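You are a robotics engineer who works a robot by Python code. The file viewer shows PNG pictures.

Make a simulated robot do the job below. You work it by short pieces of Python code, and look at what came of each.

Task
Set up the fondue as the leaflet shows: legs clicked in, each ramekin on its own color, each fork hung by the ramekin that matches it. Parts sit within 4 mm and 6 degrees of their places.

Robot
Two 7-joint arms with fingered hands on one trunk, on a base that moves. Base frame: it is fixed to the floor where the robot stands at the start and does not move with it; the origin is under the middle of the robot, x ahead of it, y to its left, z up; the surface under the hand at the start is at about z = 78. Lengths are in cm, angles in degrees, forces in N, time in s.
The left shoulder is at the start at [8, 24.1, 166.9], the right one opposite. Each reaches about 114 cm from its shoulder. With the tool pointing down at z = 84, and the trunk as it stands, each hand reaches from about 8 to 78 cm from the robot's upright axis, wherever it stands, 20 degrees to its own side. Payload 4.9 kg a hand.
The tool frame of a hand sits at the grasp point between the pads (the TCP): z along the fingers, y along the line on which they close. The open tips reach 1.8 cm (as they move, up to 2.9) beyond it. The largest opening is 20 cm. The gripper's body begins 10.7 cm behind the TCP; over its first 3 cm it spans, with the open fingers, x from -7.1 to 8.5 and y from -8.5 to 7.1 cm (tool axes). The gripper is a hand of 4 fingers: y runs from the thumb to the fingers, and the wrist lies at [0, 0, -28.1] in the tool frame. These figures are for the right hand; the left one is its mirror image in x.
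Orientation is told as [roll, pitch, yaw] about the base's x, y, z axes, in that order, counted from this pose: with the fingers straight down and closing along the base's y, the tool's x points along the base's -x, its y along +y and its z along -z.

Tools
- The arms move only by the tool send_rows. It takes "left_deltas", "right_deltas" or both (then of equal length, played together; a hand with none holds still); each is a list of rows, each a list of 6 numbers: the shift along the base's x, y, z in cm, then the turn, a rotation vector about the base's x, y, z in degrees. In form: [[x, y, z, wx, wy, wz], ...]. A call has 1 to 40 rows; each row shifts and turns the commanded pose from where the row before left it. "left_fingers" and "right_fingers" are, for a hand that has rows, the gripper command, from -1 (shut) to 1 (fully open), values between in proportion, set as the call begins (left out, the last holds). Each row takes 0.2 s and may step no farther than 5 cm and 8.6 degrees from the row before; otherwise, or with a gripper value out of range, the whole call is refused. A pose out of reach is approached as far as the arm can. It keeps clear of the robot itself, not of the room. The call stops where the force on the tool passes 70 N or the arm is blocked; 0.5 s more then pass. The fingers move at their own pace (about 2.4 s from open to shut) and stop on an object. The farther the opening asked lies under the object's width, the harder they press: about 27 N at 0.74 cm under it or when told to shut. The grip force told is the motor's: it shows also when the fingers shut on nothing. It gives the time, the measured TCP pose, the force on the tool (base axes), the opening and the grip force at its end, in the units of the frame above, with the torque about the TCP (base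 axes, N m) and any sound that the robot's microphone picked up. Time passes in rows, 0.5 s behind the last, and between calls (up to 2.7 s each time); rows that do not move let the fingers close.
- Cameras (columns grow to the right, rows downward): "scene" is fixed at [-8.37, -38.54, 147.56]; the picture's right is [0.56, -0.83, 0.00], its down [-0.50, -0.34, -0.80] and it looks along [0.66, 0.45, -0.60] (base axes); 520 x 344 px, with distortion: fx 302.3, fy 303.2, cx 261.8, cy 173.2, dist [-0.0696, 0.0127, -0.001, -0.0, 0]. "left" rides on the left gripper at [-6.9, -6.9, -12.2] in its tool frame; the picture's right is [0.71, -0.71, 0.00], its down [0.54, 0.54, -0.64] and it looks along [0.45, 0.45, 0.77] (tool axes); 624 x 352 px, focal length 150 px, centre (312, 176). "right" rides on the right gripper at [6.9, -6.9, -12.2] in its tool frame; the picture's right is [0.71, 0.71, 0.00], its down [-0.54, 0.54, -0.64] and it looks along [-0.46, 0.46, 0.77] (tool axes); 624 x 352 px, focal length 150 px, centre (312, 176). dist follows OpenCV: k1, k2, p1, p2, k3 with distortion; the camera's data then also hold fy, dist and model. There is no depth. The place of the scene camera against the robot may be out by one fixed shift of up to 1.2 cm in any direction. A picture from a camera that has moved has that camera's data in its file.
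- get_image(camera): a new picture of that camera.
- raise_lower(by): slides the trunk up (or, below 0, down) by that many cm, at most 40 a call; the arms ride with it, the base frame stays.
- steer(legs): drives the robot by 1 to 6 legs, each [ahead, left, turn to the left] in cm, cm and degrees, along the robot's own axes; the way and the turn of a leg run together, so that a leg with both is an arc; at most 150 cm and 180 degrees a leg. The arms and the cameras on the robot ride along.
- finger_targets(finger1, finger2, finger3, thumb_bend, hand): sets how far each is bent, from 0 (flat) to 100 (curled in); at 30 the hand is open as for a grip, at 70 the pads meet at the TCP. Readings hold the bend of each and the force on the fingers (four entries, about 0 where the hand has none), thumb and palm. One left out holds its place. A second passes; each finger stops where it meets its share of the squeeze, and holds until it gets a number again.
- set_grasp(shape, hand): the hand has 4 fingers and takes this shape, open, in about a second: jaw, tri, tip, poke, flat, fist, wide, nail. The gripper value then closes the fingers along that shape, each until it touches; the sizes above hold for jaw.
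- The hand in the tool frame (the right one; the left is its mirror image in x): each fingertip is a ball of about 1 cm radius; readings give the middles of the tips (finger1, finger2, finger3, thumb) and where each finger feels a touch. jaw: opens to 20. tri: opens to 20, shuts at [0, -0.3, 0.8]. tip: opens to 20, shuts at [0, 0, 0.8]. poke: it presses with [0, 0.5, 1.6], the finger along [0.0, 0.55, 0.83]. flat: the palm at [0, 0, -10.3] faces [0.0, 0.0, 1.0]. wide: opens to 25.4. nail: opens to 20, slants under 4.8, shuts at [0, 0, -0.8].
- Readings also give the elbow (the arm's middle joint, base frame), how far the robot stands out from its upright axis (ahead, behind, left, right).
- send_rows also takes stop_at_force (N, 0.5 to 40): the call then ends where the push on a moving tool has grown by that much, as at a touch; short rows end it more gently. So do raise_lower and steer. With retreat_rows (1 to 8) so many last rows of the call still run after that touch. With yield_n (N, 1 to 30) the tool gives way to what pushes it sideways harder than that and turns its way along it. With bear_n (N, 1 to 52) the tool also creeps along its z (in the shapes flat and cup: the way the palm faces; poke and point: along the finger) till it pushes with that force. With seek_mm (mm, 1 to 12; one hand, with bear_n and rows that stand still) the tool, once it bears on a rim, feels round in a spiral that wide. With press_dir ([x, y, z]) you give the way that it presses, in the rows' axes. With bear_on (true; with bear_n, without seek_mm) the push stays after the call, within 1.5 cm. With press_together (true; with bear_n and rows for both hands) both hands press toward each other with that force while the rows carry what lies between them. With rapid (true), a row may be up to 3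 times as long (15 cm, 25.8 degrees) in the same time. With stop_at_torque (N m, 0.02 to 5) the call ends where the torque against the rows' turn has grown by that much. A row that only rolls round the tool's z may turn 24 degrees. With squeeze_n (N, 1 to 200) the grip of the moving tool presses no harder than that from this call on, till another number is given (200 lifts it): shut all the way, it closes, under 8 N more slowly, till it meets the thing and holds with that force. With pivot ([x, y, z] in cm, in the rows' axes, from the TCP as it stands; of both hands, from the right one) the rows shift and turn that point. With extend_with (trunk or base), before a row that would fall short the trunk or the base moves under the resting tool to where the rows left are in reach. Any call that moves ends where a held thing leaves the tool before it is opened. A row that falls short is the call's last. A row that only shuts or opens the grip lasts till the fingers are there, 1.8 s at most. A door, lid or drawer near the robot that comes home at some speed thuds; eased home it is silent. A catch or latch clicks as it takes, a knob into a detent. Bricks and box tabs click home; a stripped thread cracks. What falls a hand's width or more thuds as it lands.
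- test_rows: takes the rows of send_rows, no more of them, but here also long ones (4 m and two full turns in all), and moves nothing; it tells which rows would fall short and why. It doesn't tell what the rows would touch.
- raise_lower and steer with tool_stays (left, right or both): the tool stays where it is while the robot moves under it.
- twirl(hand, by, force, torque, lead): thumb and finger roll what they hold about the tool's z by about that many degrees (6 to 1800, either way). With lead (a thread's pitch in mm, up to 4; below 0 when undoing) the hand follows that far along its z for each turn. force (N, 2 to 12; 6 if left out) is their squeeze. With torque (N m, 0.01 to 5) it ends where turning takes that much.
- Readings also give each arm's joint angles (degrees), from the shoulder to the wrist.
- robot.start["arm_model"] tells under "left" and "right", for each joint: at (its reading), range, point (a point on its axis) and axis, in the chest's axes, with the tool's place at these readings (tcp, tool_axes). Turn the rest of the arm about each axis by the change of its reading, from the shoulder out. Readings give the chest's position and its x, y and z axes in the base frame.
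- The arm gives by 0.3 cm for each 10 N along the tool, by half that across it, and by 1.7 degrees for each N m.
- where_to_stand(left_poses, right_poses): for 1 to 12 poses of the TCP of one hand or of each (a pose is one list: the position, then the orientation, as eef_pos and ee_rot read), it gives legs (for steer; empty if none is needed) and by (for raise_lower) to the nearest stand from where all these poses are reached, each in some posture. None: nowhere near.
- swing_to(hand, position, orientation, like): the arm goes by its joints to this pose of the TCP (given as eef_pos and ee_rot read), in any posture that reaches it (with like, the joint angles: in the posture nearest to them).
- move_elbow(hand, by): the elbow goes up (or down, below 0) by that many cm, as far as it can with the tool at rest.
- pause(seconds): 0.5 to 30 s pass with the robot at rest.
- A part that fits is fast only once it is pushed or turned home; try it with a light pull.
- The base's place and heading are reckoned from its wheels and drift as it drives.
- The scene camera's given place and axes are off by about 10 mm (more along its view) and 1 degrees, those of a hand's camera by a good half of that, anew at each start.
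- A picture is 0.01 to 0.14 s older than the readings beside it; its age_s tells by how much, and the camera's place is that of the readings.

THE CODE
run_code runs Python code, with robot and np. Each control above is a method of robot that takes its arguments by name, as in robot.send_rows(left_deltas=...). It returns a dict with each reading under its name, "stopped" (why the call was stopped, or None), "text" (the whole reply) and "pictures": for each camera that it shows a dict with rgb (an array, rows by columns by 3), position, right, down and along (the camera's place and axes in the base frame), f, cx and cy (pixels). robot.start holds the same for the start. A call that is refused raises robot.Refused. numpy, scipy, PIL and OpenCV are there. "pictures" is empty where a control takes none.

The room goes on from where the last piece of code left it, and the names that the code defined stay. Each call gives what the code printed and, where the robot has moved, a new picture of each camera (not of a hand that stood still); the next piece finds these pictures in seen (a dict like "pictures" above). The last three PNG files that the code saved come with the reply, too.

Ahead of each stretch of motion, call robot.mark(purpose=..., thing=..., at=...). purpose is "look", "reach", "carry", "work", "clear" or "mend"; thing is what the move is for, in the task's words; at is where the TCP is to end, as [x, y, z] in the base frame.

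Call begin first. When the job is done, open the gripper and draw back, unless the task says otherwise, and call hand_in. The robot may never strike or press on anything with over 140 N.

Request:
begin()

```text
The code runs in /workdir/runs/start0.
t: 0.0
left_eef_pos: [55.67, 42.12, 108.59]
left_ee_rot: [-0.1, 0.1, 0.0]
left_contact_force: [-0.3, 0.6, 0.4]
left_torque: [-0.01, -0.03, -0.02]
left_gripper_width: 19.98
left_grip_force: 0.1
left_shape: jaw
left_bend: [30.0, 30.0, 30.0, 30.0]
left_finger forces: [0.0, 0.0, 0.0, 0.1, 0.1, 0.1]
left_fingertips: [[-10.94, -0.05, 0.79], [0.02, 10.96, 0.8], [10.95, 0.03, 0.83], [-0.06, -11.02, 0.86]]
left_joint angles: [16.3, 9.2, 5.1, 105.5, -0.8, -114.5, 68.4]
left_elbow: [18.65, 27.66, 123.59]
right_eef_pos: [67.39, -6.62, 113.08]
right_ee_rot: [0.0, 0.1, 0.0]
right_contact_force: [0.3, 0.3, 0.2]
right_torque: [-0.03, 0.03, 0.0]
right_gripper_width: 20.0
right_grip_force: 0.1
right_shape: jaw
right_bend: [30.0, 30.0, 30.0, 30.0]
right_finger forces: [0.0, 0.1, 0.0, 0.1, 0.0, 0.1]
right_fingertips: [[10.94, 0.02, 0.74], [-0.05, 10.93, 0.75], [-10.93, -0.01, 0.81], [-0.01, -11.04, 0.74]]
right_joint angles: [4.5, 26.7, -28.8, 90.5, 13.6, -113.6, -62.8]
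right_elbow: [31.15, -23.94, 128.47]
trunk travel left (down, up): [-68.7, 15.3]
robot x, y, heading: [-0.02, 0.18, -0.1]
stands out: [79.4, 30.0, 54.2, 32.4]
chest position: [0.57, 0.07, 167.02]
chest axes: [[1.0, 0.0, -0.0039], [0.0, 1.0, -0.0009], [0.0039, 0.0009, 1.0]]
at 0 s; pictures: scene, right, left
```

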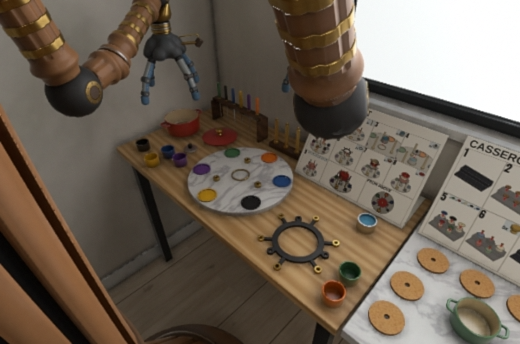

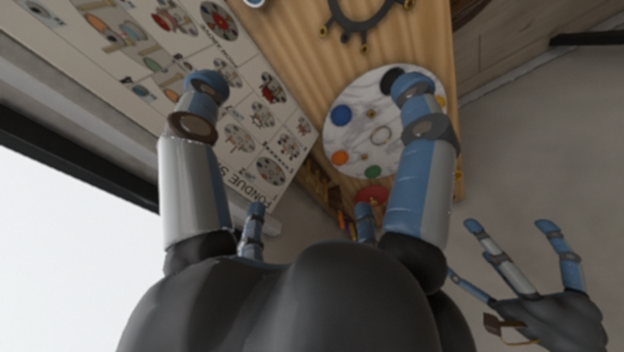

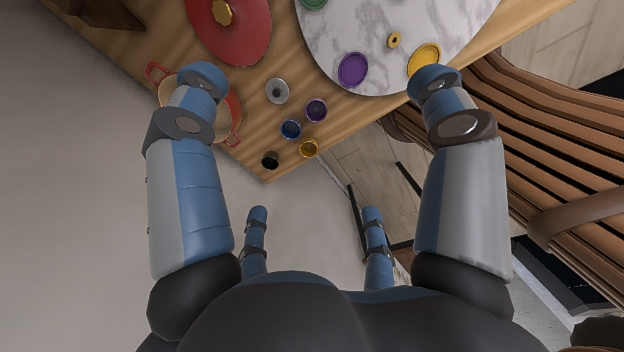

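```python
import numpy as np, cv2
from PIL import Image
print(robot.start.keys())
for k,p in robot.start['pictures'].items():
    print(k,{a:(b if a!='rgb' else b.shape) for a,b in p.items()})
def up(p,box=None,s=3,name='a.png'):
    im=p['rgb'] if isinstance(p,dict) else p
    if box: im=im[box[1]:box[3],box[0]:box[2]]
    im=cv2.resize(np.ascontiguousarray(im),None,fx=s,fy=s,interpolation=cv2.INTER_CUBIC)
    Image.fromarray(im).save(name)
P0=robot.start['pictures']
up(P0['scene'],None,3,'a.png')
up(P0['scene'],(285,100,460,235),8,'b.png')
up(np.rot90(P0['right']['rgb'],2),(250,100,624,352),4,'c.png')
print(robot.start['arm_model'])
```

```text
dict_keys(['stopped', 'text', 't', 'left_eef_pos', 'left_ee_rot', 'left_contact_force', 'left_torque', 'left_gripper_width', 'left_grip_force', 'left_shape', 'left_bend', 'left_finger forces', 'left_fingertips', 'left_joint angles', 'left_elbow', 'right_eef_pos', 'right_ee_rot', 'right_contact_force', 'right_torque', 'right_gripper_width', 'right_grip_force', 'right_shape', 'right_bend', 'right_finger forces', 'right_fingertips', 'right_joint angles', 'right_elbow', 'trunk travel left (down, up)', 'robot x, y, heading', 'stands out', 'chest position', 'chest axes', 'pictures', 'arm_model'])
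scene {'position': array([ -8.37, -38.54, 147.56]), 'right': array([ 0.5585, -0.8295,  0.    ]), 'down': array([-0.4982, -0.3355, -0.7995]), 'along': array([ 0.6632,  0.4465, -0.6007]), 'f': 302.3, 'cx': 261.8, 'cy': 173.2, 'fy': 303.2, 'dist': array([-0.0696,  0.0127, -0.001 , -0.    ,  0.    ]), 'model': 'radial', 'age_s': 0.099, 'rgb': (344, 520, 3)}
right {'position': array([ 60.62, -13.48, 125.38]), 'right': array([-0.7082,  0.706 , -0.0009]), 'down': array([0.5407, 0.5431, 0.6424]), 'along': array([ 0.454 ,  0.4544, -0.7664]), 'f': 150.0, 'cx': 312.0, 'cy': 176.0, 'age_s': 0.028, 'rgb': (352, 624, 3)}
left {'position': array([ 62.54,  35.2 , 120.65]), 'right': array([-7.069e-01, -7.073e-01,  6.000e-04]), 'down': array([-0.5414,  0.5416,  0.6431]), 'along': array([-0.4551,  0.4543, -0.7658]), 'f': 150.0, 'cx': 312.0, 'cy': 176.0, 'age_s': 0.029, 'rgb': (352, 624, 3)}
{'left': {'at': [16.26, 9.25, 5.09, 105.47, -0.83, -114.52, 68.37], 'range': [[-107.0, 107.0], [-66.0, 124.0], [-147.0, 147.0], [2.0, 147.0], [-164.0, 164.0], [-115.0, 115.0], [-172.0, 172.0]], 'point': [[7.31, 23.94, 11.1], [7.35, 23.95, 0.06], [9.47, 24.57, -13.17], [18.22, 27.49, -43.37], [31.0, 32.5, -41.56], [54.66, 41.9, -29.74], [54.71, 41.91, -36.74]], 'axis': [[-0.0039, -0.0009, 1.0], [0.2799, -0.96, 0.0003], [-0.1581, -0.0458, 0.9864], [0.3629, -0.9317, 0.0149], [-0.8429, -0.335, -0.4211], [0.3686, -0.9296, 0.0017], [-0.0069, -0.0009, 1.0]], 'slides': [False, False, False, False, False, False, False], 'tcp': [54.85, 41.93, -57.81], 'tool_axes': [[-1.0, 0.0, -0.0069], [0.0, 1.0, 0.0009], [0.0069, 0.0009, -1.0]]}, 'right': {'at': [4.46, 26.7, -28.78, 90.52, 13.57, -113.56, -62.78], 'range': [[-107.0, 107.0], [-66.0, 124.0], [-147.0, 147.0], [2.0, 147.0], [-164.0, 164.0], [-115.0, 115.0], [-172.0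, 172.0]], 'point': [[7.31, -24.25, 11.05], [7.35, -24.24, 0.02], [13.41, -24.69, -11.94], [30.92, -24.03, -38.21], [43.55, -18.62, -36.53], [66.35, -6.85, -25.14], [66.4, -6.85, -32.14]], 'axis': [[0.0039, 0.0009, -1.0], [-0.0777, -0.997, -0.0012], [0.4515, -0.0342, -0.8916], [0.3599, -0.9074, 0.217], [0.8124, 0.4191, 0.4055], [0.4575, -0.8892, 0.0026], [0.0068, 0.0006, -1.0]], 'slides': [False, False, False, False, False, False, False], 'tcp': [66.54, -6.84, -53.21], 'tool_axes': [[-1.0, -0.0001, -0.0068], [-0.0001, 1.0, 0.0006], [0.0068, 0.0006, -1.0]]}}
at 0 s; pictures: a.png, b.png, c.png
```

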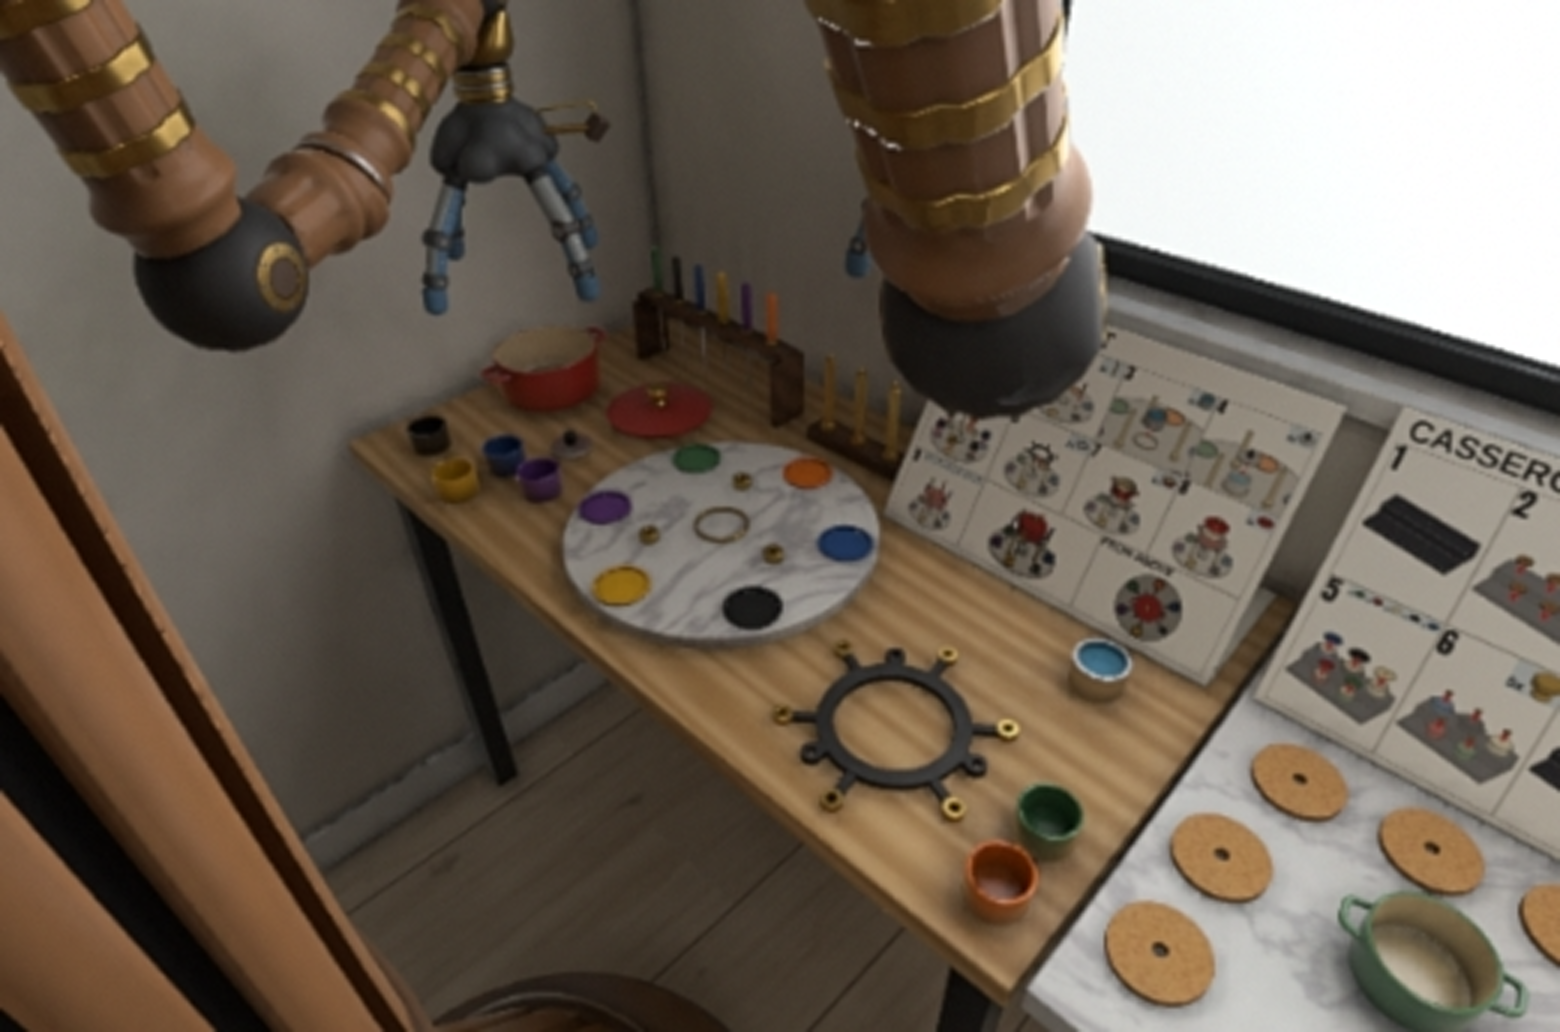

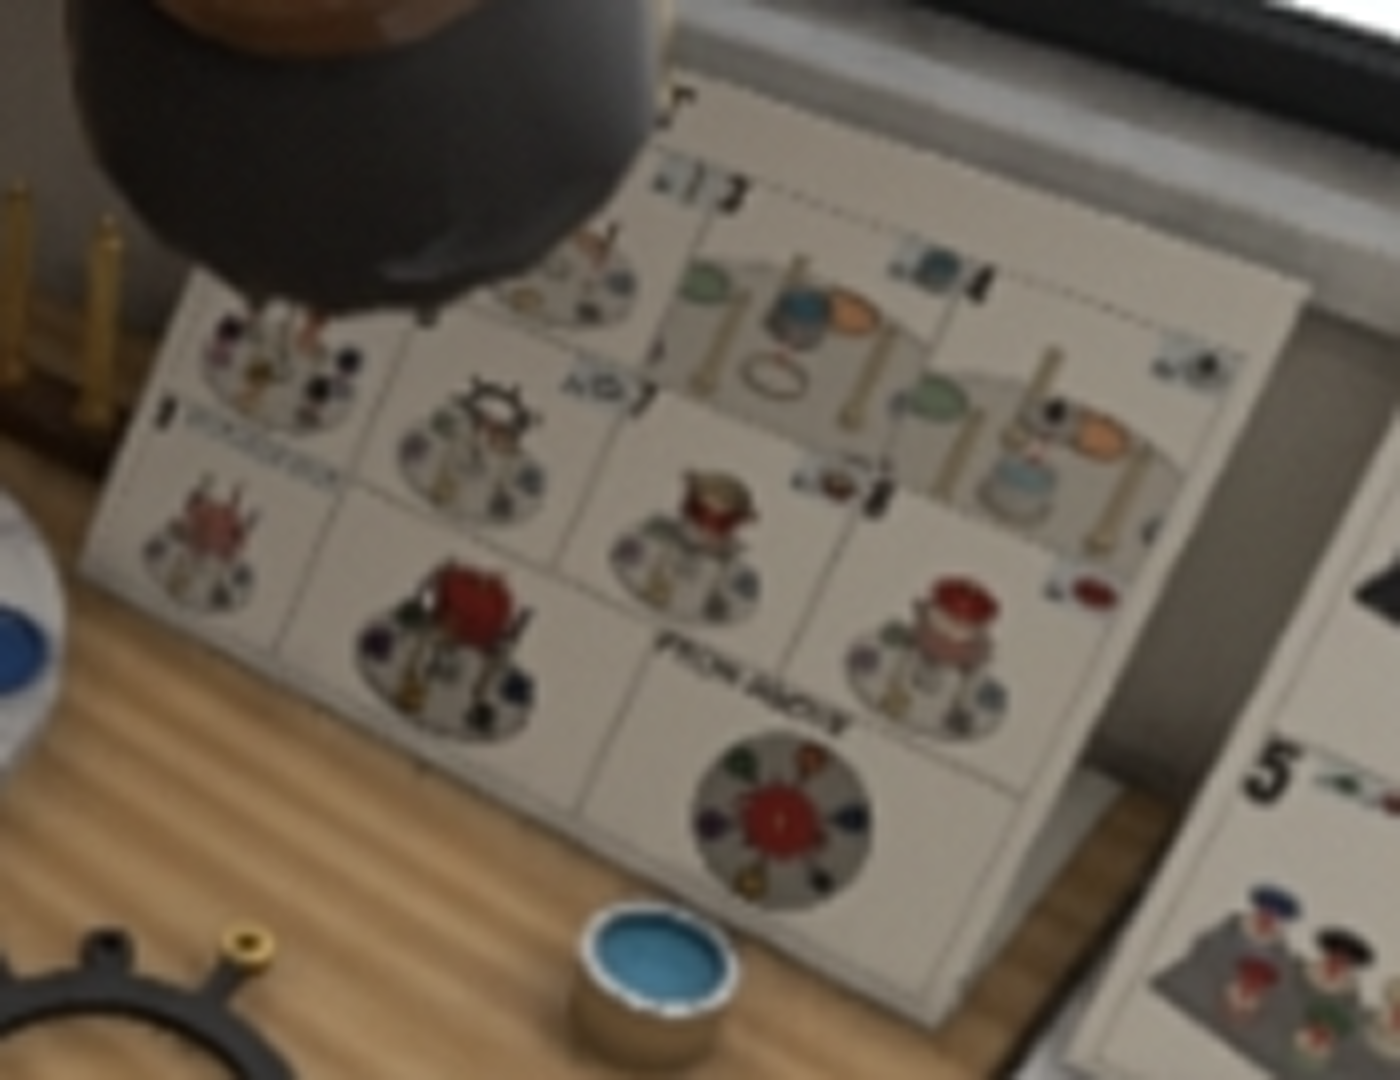

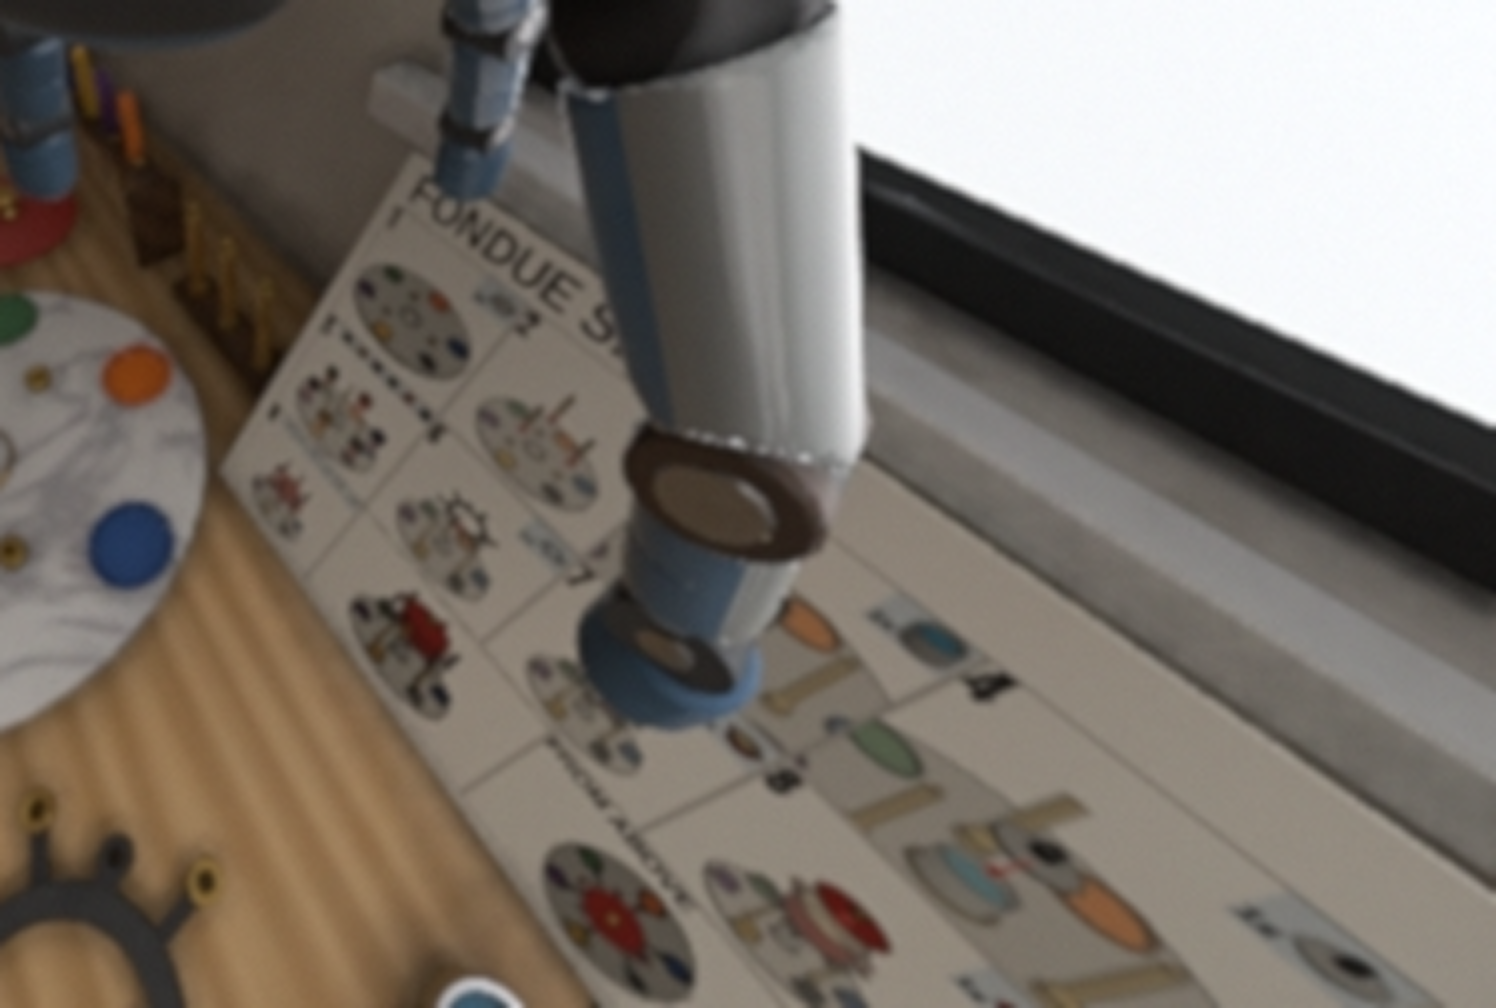

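```python
from scipy.spatial.transform import Rotation as Rot
def proj(p,X):
    X=np.asarray(X,float); d=X-p['position']
    x=d@p['right']; y=d@p['down']; z=d@p['along']
    x=x/z;y=y/z
    if 'dist' in p:
        k1,k2,p1,p2,k3=p['dist']; r2=x*x+y*y
        rad=1+k1*r2+k2*r2*r2+k3*r2**3
        x,y=x*rad+2*p1*x*y+p2*(r2+2*x*x), y*rad+p1*(r2+2*y*y)+2*p2*x*y
    return np.stack([p['f']*x+p['cx'],p.get('fy',p['f'])*y+p['cy']],-1)
def ray(p,uv):
    uv=np.asarray(uv,float)
    if 'dist' in p:
        K=np.array([[p['f'],0,p['cx']],[0,p['fy'],p['cy']],[0,0,1]])
        q=cv2.undistortPoints(uv.reshape(-1,1,2),K,np.array(p['dist'])).reshape(uv.shape)
    else:
        q=(uv-[p['cx'],p['cy']])/p['f']
    d=q[...,0:1]*p['right']+q[...,1:2]*p['down']+p['along']
    return d/np.linalg.norm(d,axis=-1,keepdims=True)
def onz(p,uv,z):
    d=ray(p,uv); t=(z-p['position'][2])/d[...,2]
    return p['position']+d*t[...,None]
def ortho(p,z,xr,yr,s=10,grid=5):
    # picture: up = +x, left = +y
    xs=np.arange(xr[1],xr[0],-1/s); ys=np.arange(yr[1],yr[0],-1/s)
    Y,X=np.meshgrid(ys,xs); W=np.stack([X,Y,np.full_like(X,z)],-1)
    uv=proj(p,W).astype(np.float32)
    beh=((W-p['position'])@p['along'])<1
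    uv[beh]=-100
    im=cv2.remap(p['rgb'],uv[...,0],uv[...,1],cv2.INTER_CUBIC)
    im=np.ascontiguousarray(im)
    if grid:
        for x in np.arange(np.ceil(xr[0]/grid)*grid,xr[1],grid):
            r=int(round((xr[1]-x)*s)); cv2.putText(im,'%g'%x,(2,r),0,0.45,(0,255,0),1)
            for y in np.arange(np.ceil(yr[0]/grid)*grid,yr[1],grid):
                c=int(round((yr[1]-y)*s)); cv2.drawMarker(im,(c,r),(0,255,0),cv2.MARKER_CROSS,5,1)
        for y in np.arange(np.ceil(yr[0]/grid)*grid,yr[1],grid):
            c=int(round((yr[1]-y)*s)); cv2.putText(im,'%g'%y,(c-8,12),0,0.45,(0,255,0),1)
    return im
def sv(im,n): Image.fromarray(im).save(n)
a=robot.get_image(camera='scene'); print(a.keys())
b=a['pictures']['scene']['rgb'].astype(float)
print(np.abs(b-P0['scene']['rgb']).mean())
sv(ortho(P0['scene'],78,(15,90),(-50,70),12),'a.png')
sv(ortho(P0['left'],78,(15,90),(-10,70),14),'b.png')
sv(ortho(P0['right'],78,(15,90),(-50,70),12),'c.png')
```

```text
dict_keys(['stopped', 'text', 'taken', 'pictures'])
0.786948419797257
at 0 s; pictures: a.png, b.png, c.png
```

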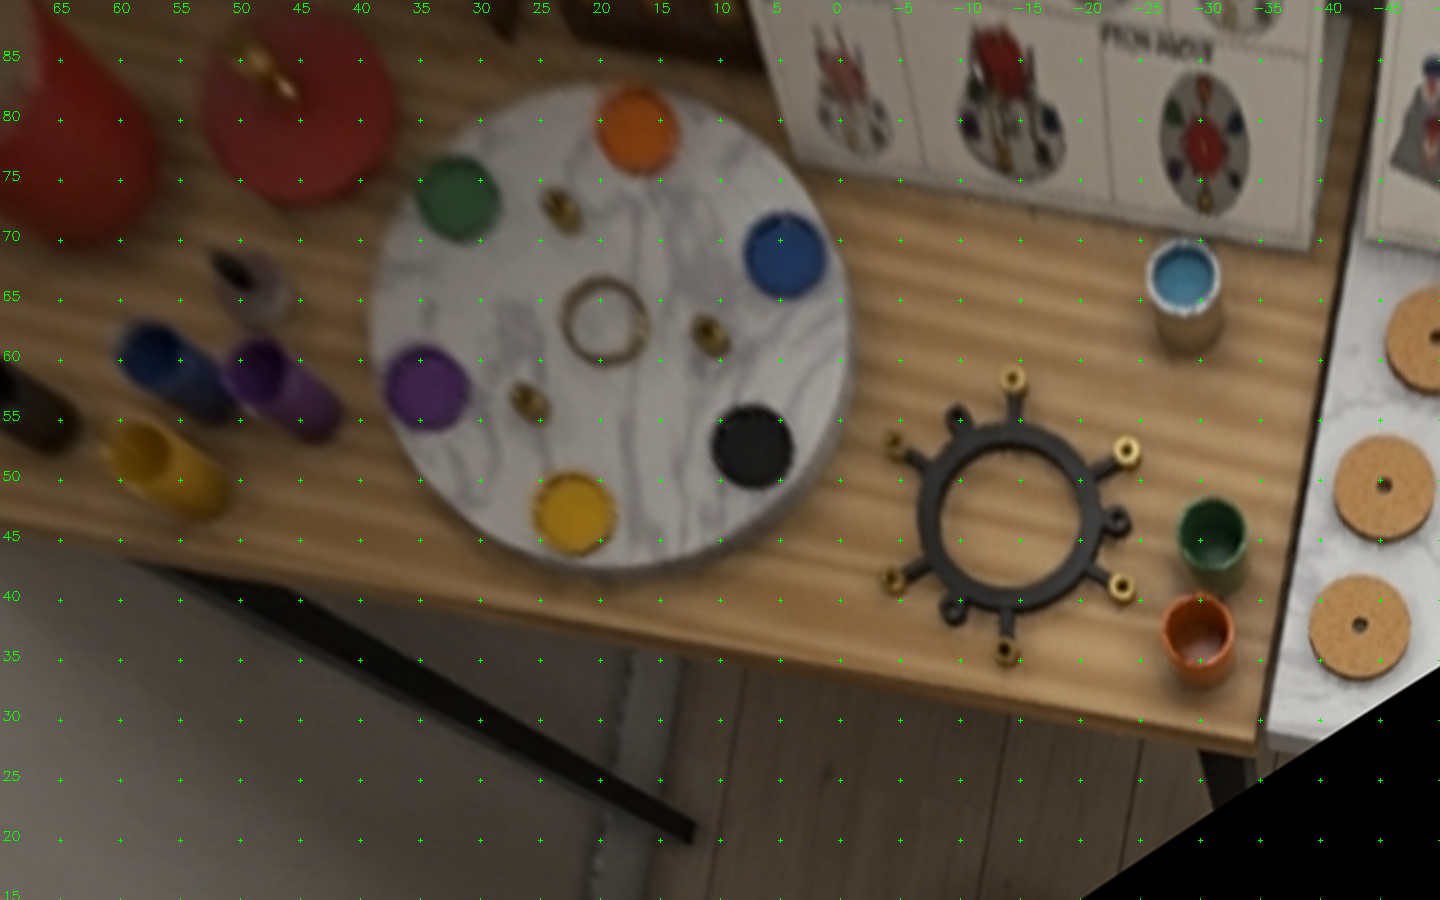

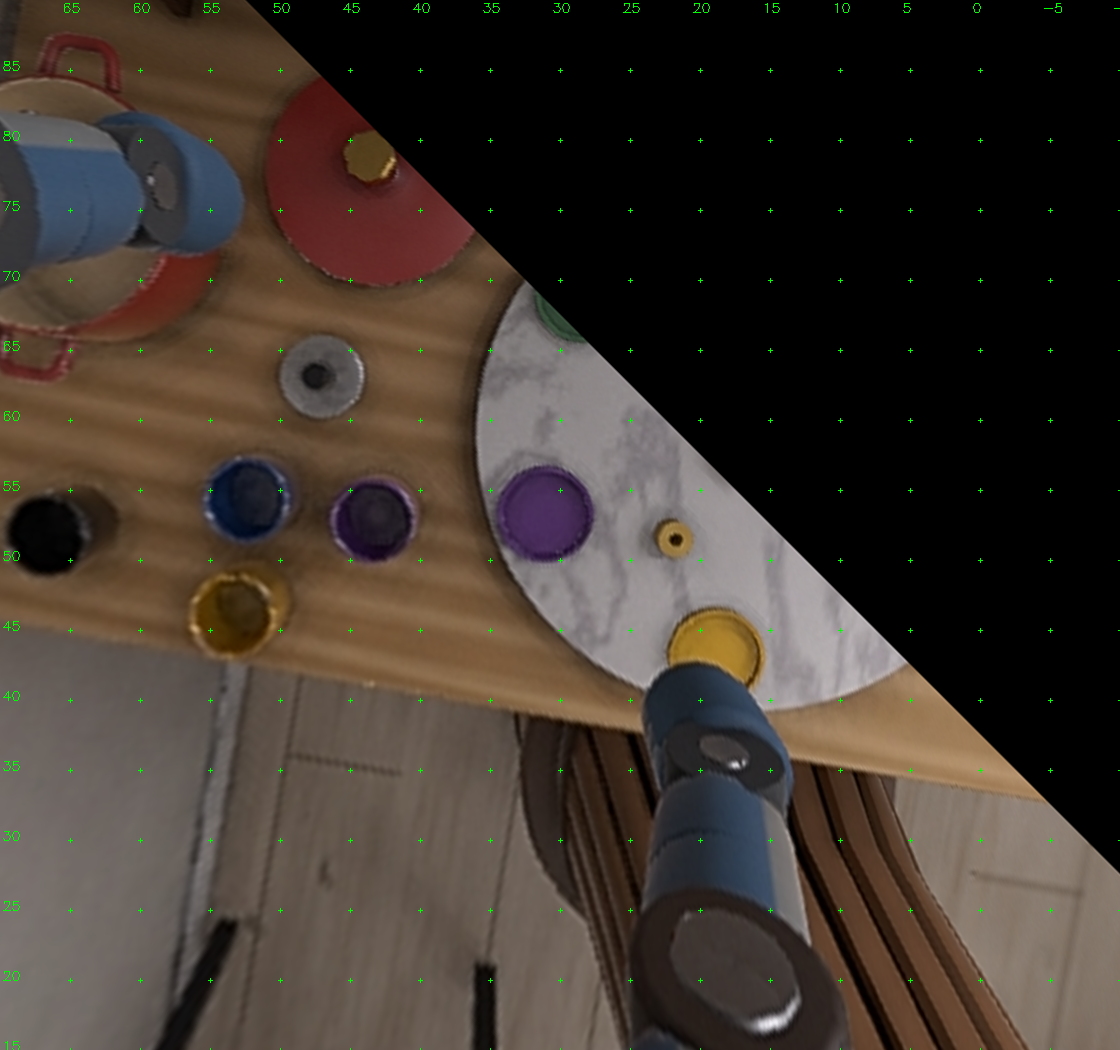

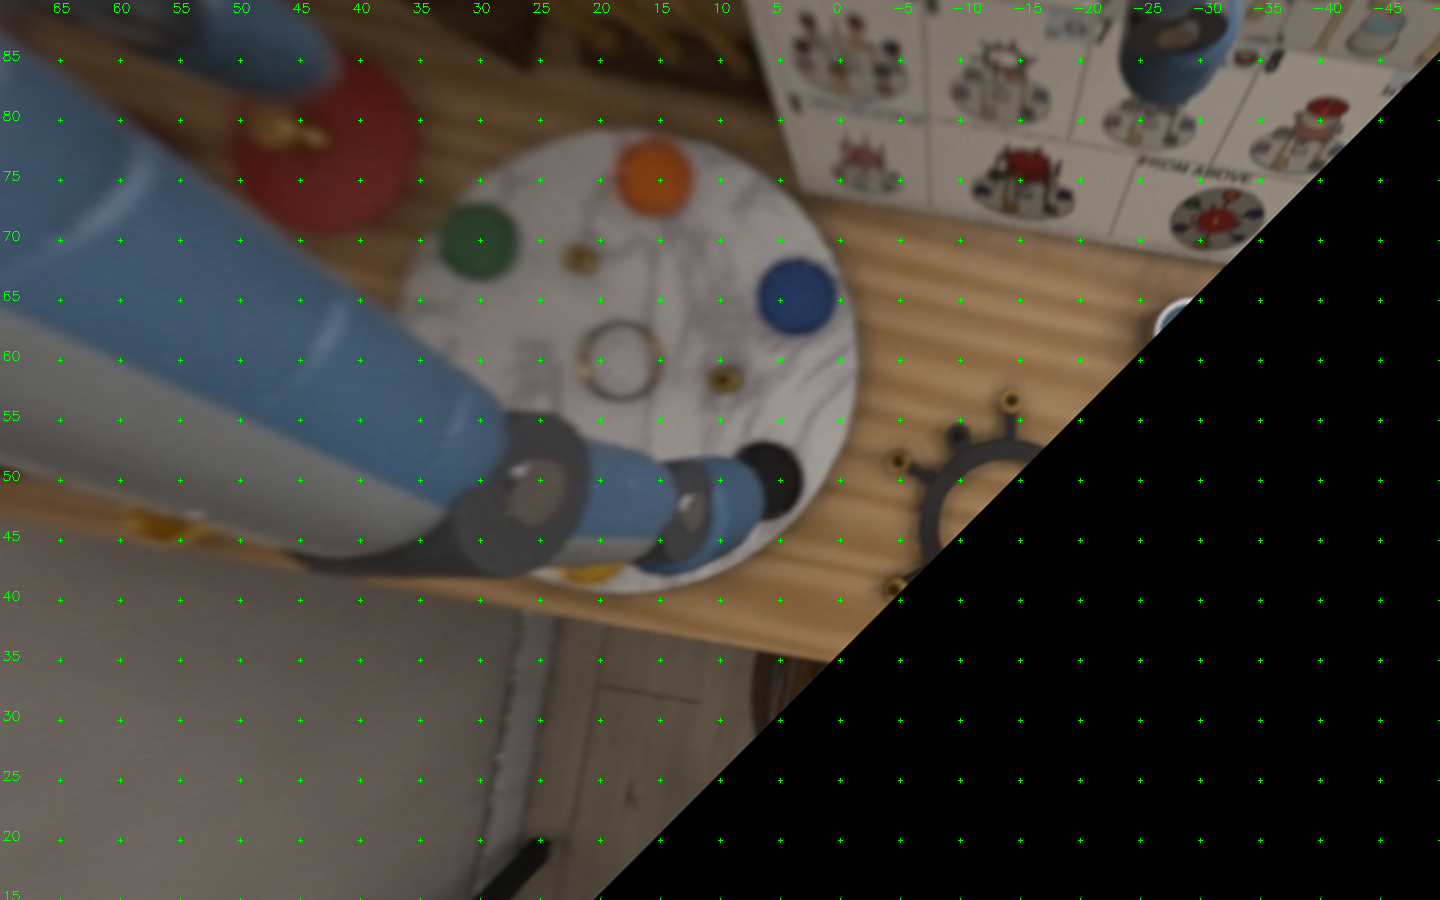

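```python
import time
def avg(cam,n=12):
    acc=0
    for i in range(n):
        p=robot.get_image(camera=cam)['pictures'][cam]; acc=acc+p['rgb'].astype(float)
    p=dict(p); p['f32']=(acc/n).astype(np.float32); p['rgb']=np.clip(acc/n+.5,0,255).astype(np.uint8); return p
t=time.time()
A0={c:avg(c,16) for c in ['scene','left','right']}
print(time.time()-t)
def sharp(im,sig=1.0,it=15):
    im=im.astype(np.float32)+1; e=im.copy()
    for i in range(it):
        b=cv2.GaussianBlur(e,(0,0),sig); e=e*cv2.GaussianBlur(im/b,(0,0),sig)
    return np.clip(e-1,0,255)
def zoom(p,box,s,name=None,sig=0,gain=1.0,tick=10,gam=1.0):
    im=p.get('f32',p['rgb'].astype(np.float32))
    if sig: im=sharp(im,sig)
    x0,y0,x1,y1=box
    M=np.array([[1/s,0,x0],[0,1/s,y0]],float)
    o=cv2.warpAffine(im,M,(int((x1-x0)*s),int((y1-y0)*s)),flags=cv2.INTER_CUBIC|cv2.WARP_INVERSE_MAP)
    o=(255*np.clip(o*gain/255,0,1)**gam).astype(np.uint8)
    if tick:
        for x in range(int(np.ceil(x0/tick)*tick),int(x1),tick):
            c=int((x-x0)*s); cv2.line(o,(c,0),(c,6),(0,255,0),1); cv2.putText(o,str(x),(c+2,16),0,0.4,(0,255,0),1)
        for y in range(int(np.ceil(y0/tick)*tick),int(y1),tick):
            r=int((y-y0)*s); cv2.line(o,(0,r),(6,r),(0,255,0),1); cv2.putText(o,str(y),(8,r+4),0,0.4,(0,255,0),1)
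    if name: sv(o,name)
    return o
zoom(A0['scene'],(290,100,455,232),8,'a.png',0.9,1.4)
zoom(A0['scene'],(150,75,310,175),9,'b.png',0.9,1.7)
zoom(A0['right'],(280,130,420,260),9,'c.png',0.9,2.2)
```

```text
19.04299521446228
at 0 s; pictures: a.png, b.png, c.png
```

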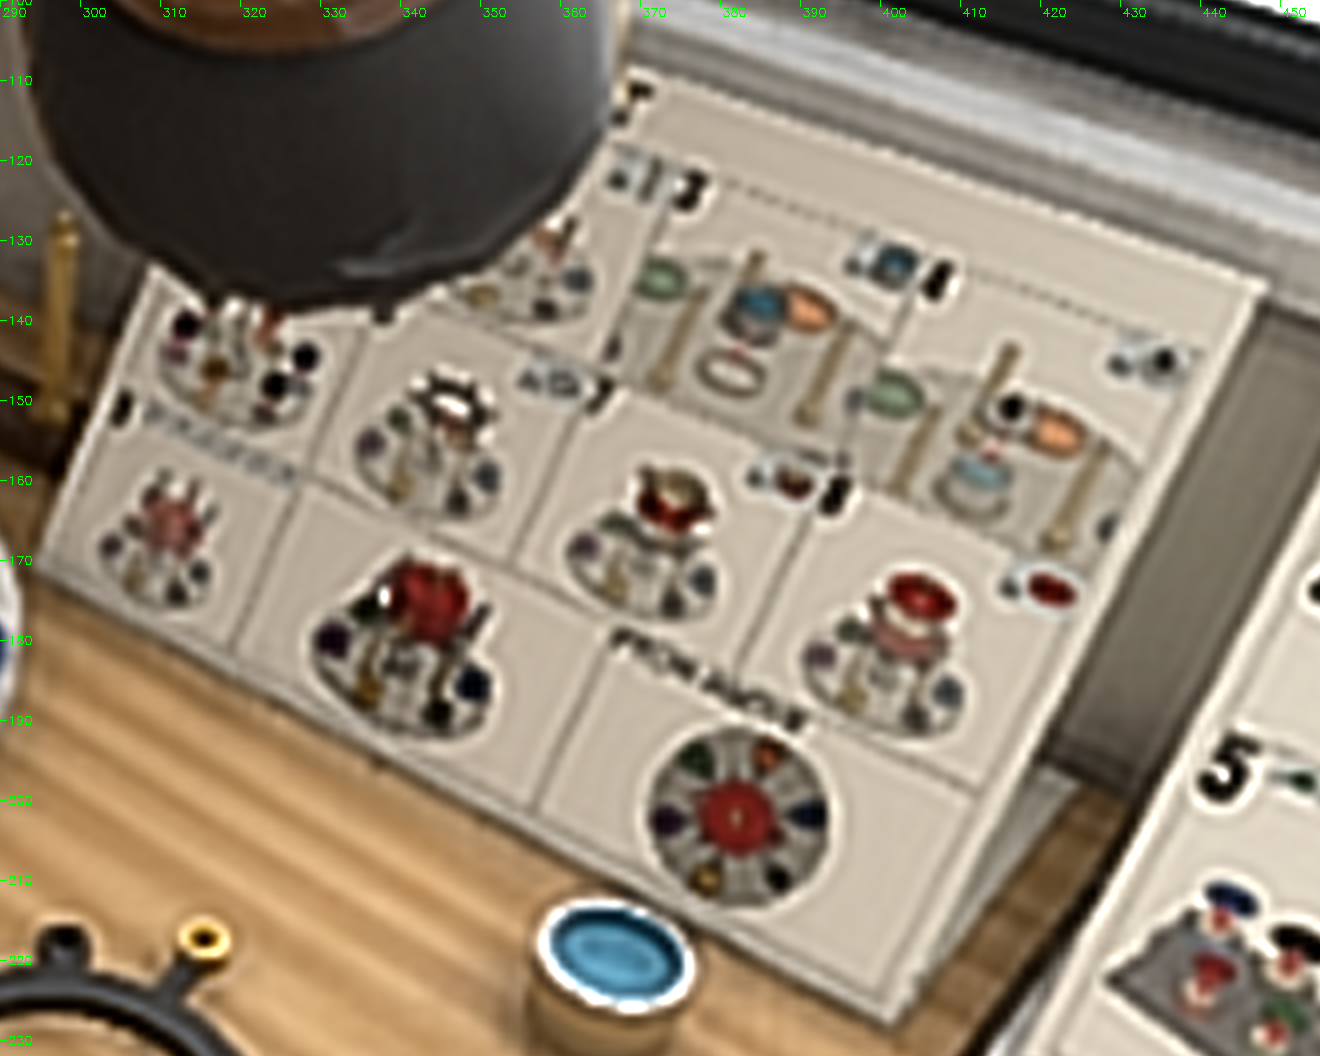

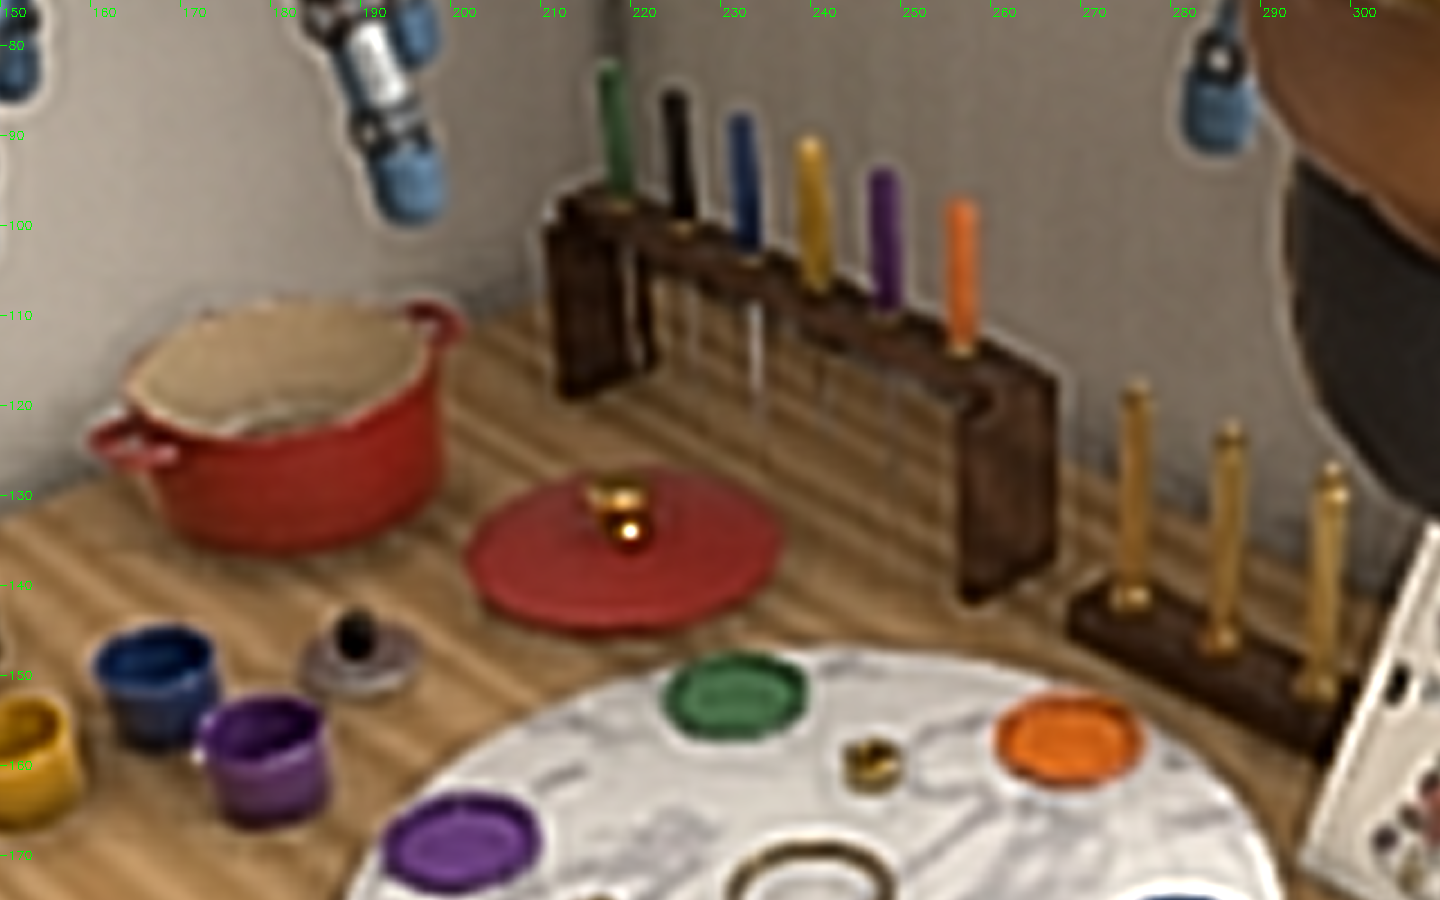

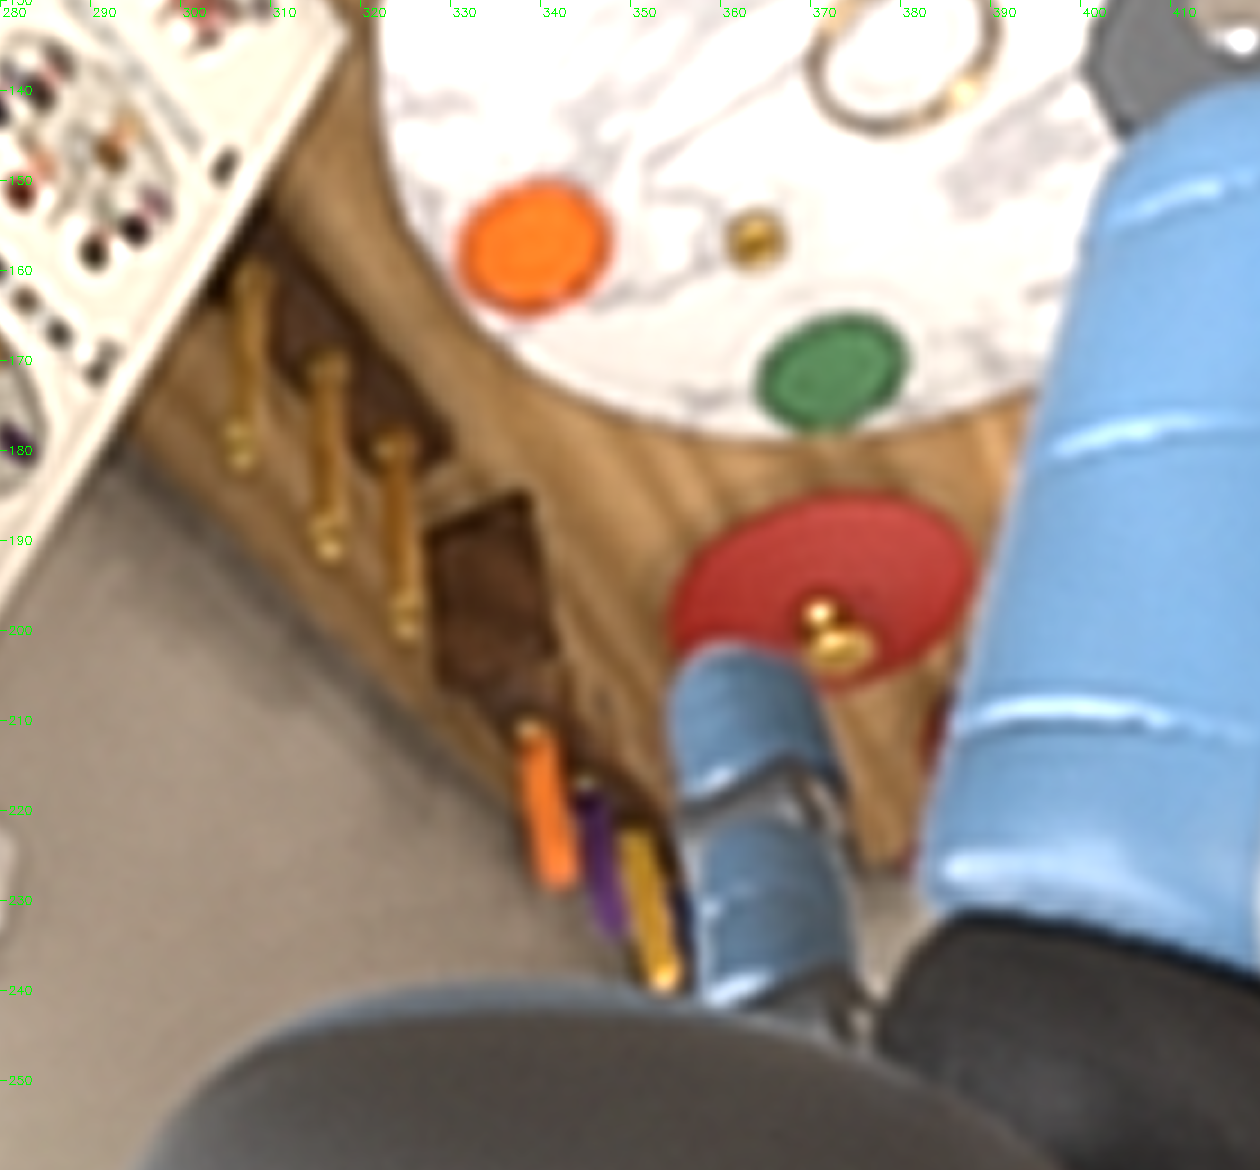

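```python
zoom(A0['scene'],(110,105,300,220),7.5,'a.png',0.8,1.4)
zoom(A0['left'],(130,0,460,190),4.5,'b.png',0,1.3,tick=20)
zoom(A0['right'],(230,0,470,180),6,'c.png',0.8,1.5)
```

```text
at 0 s; pictures: a.png, b.png, c.png
```

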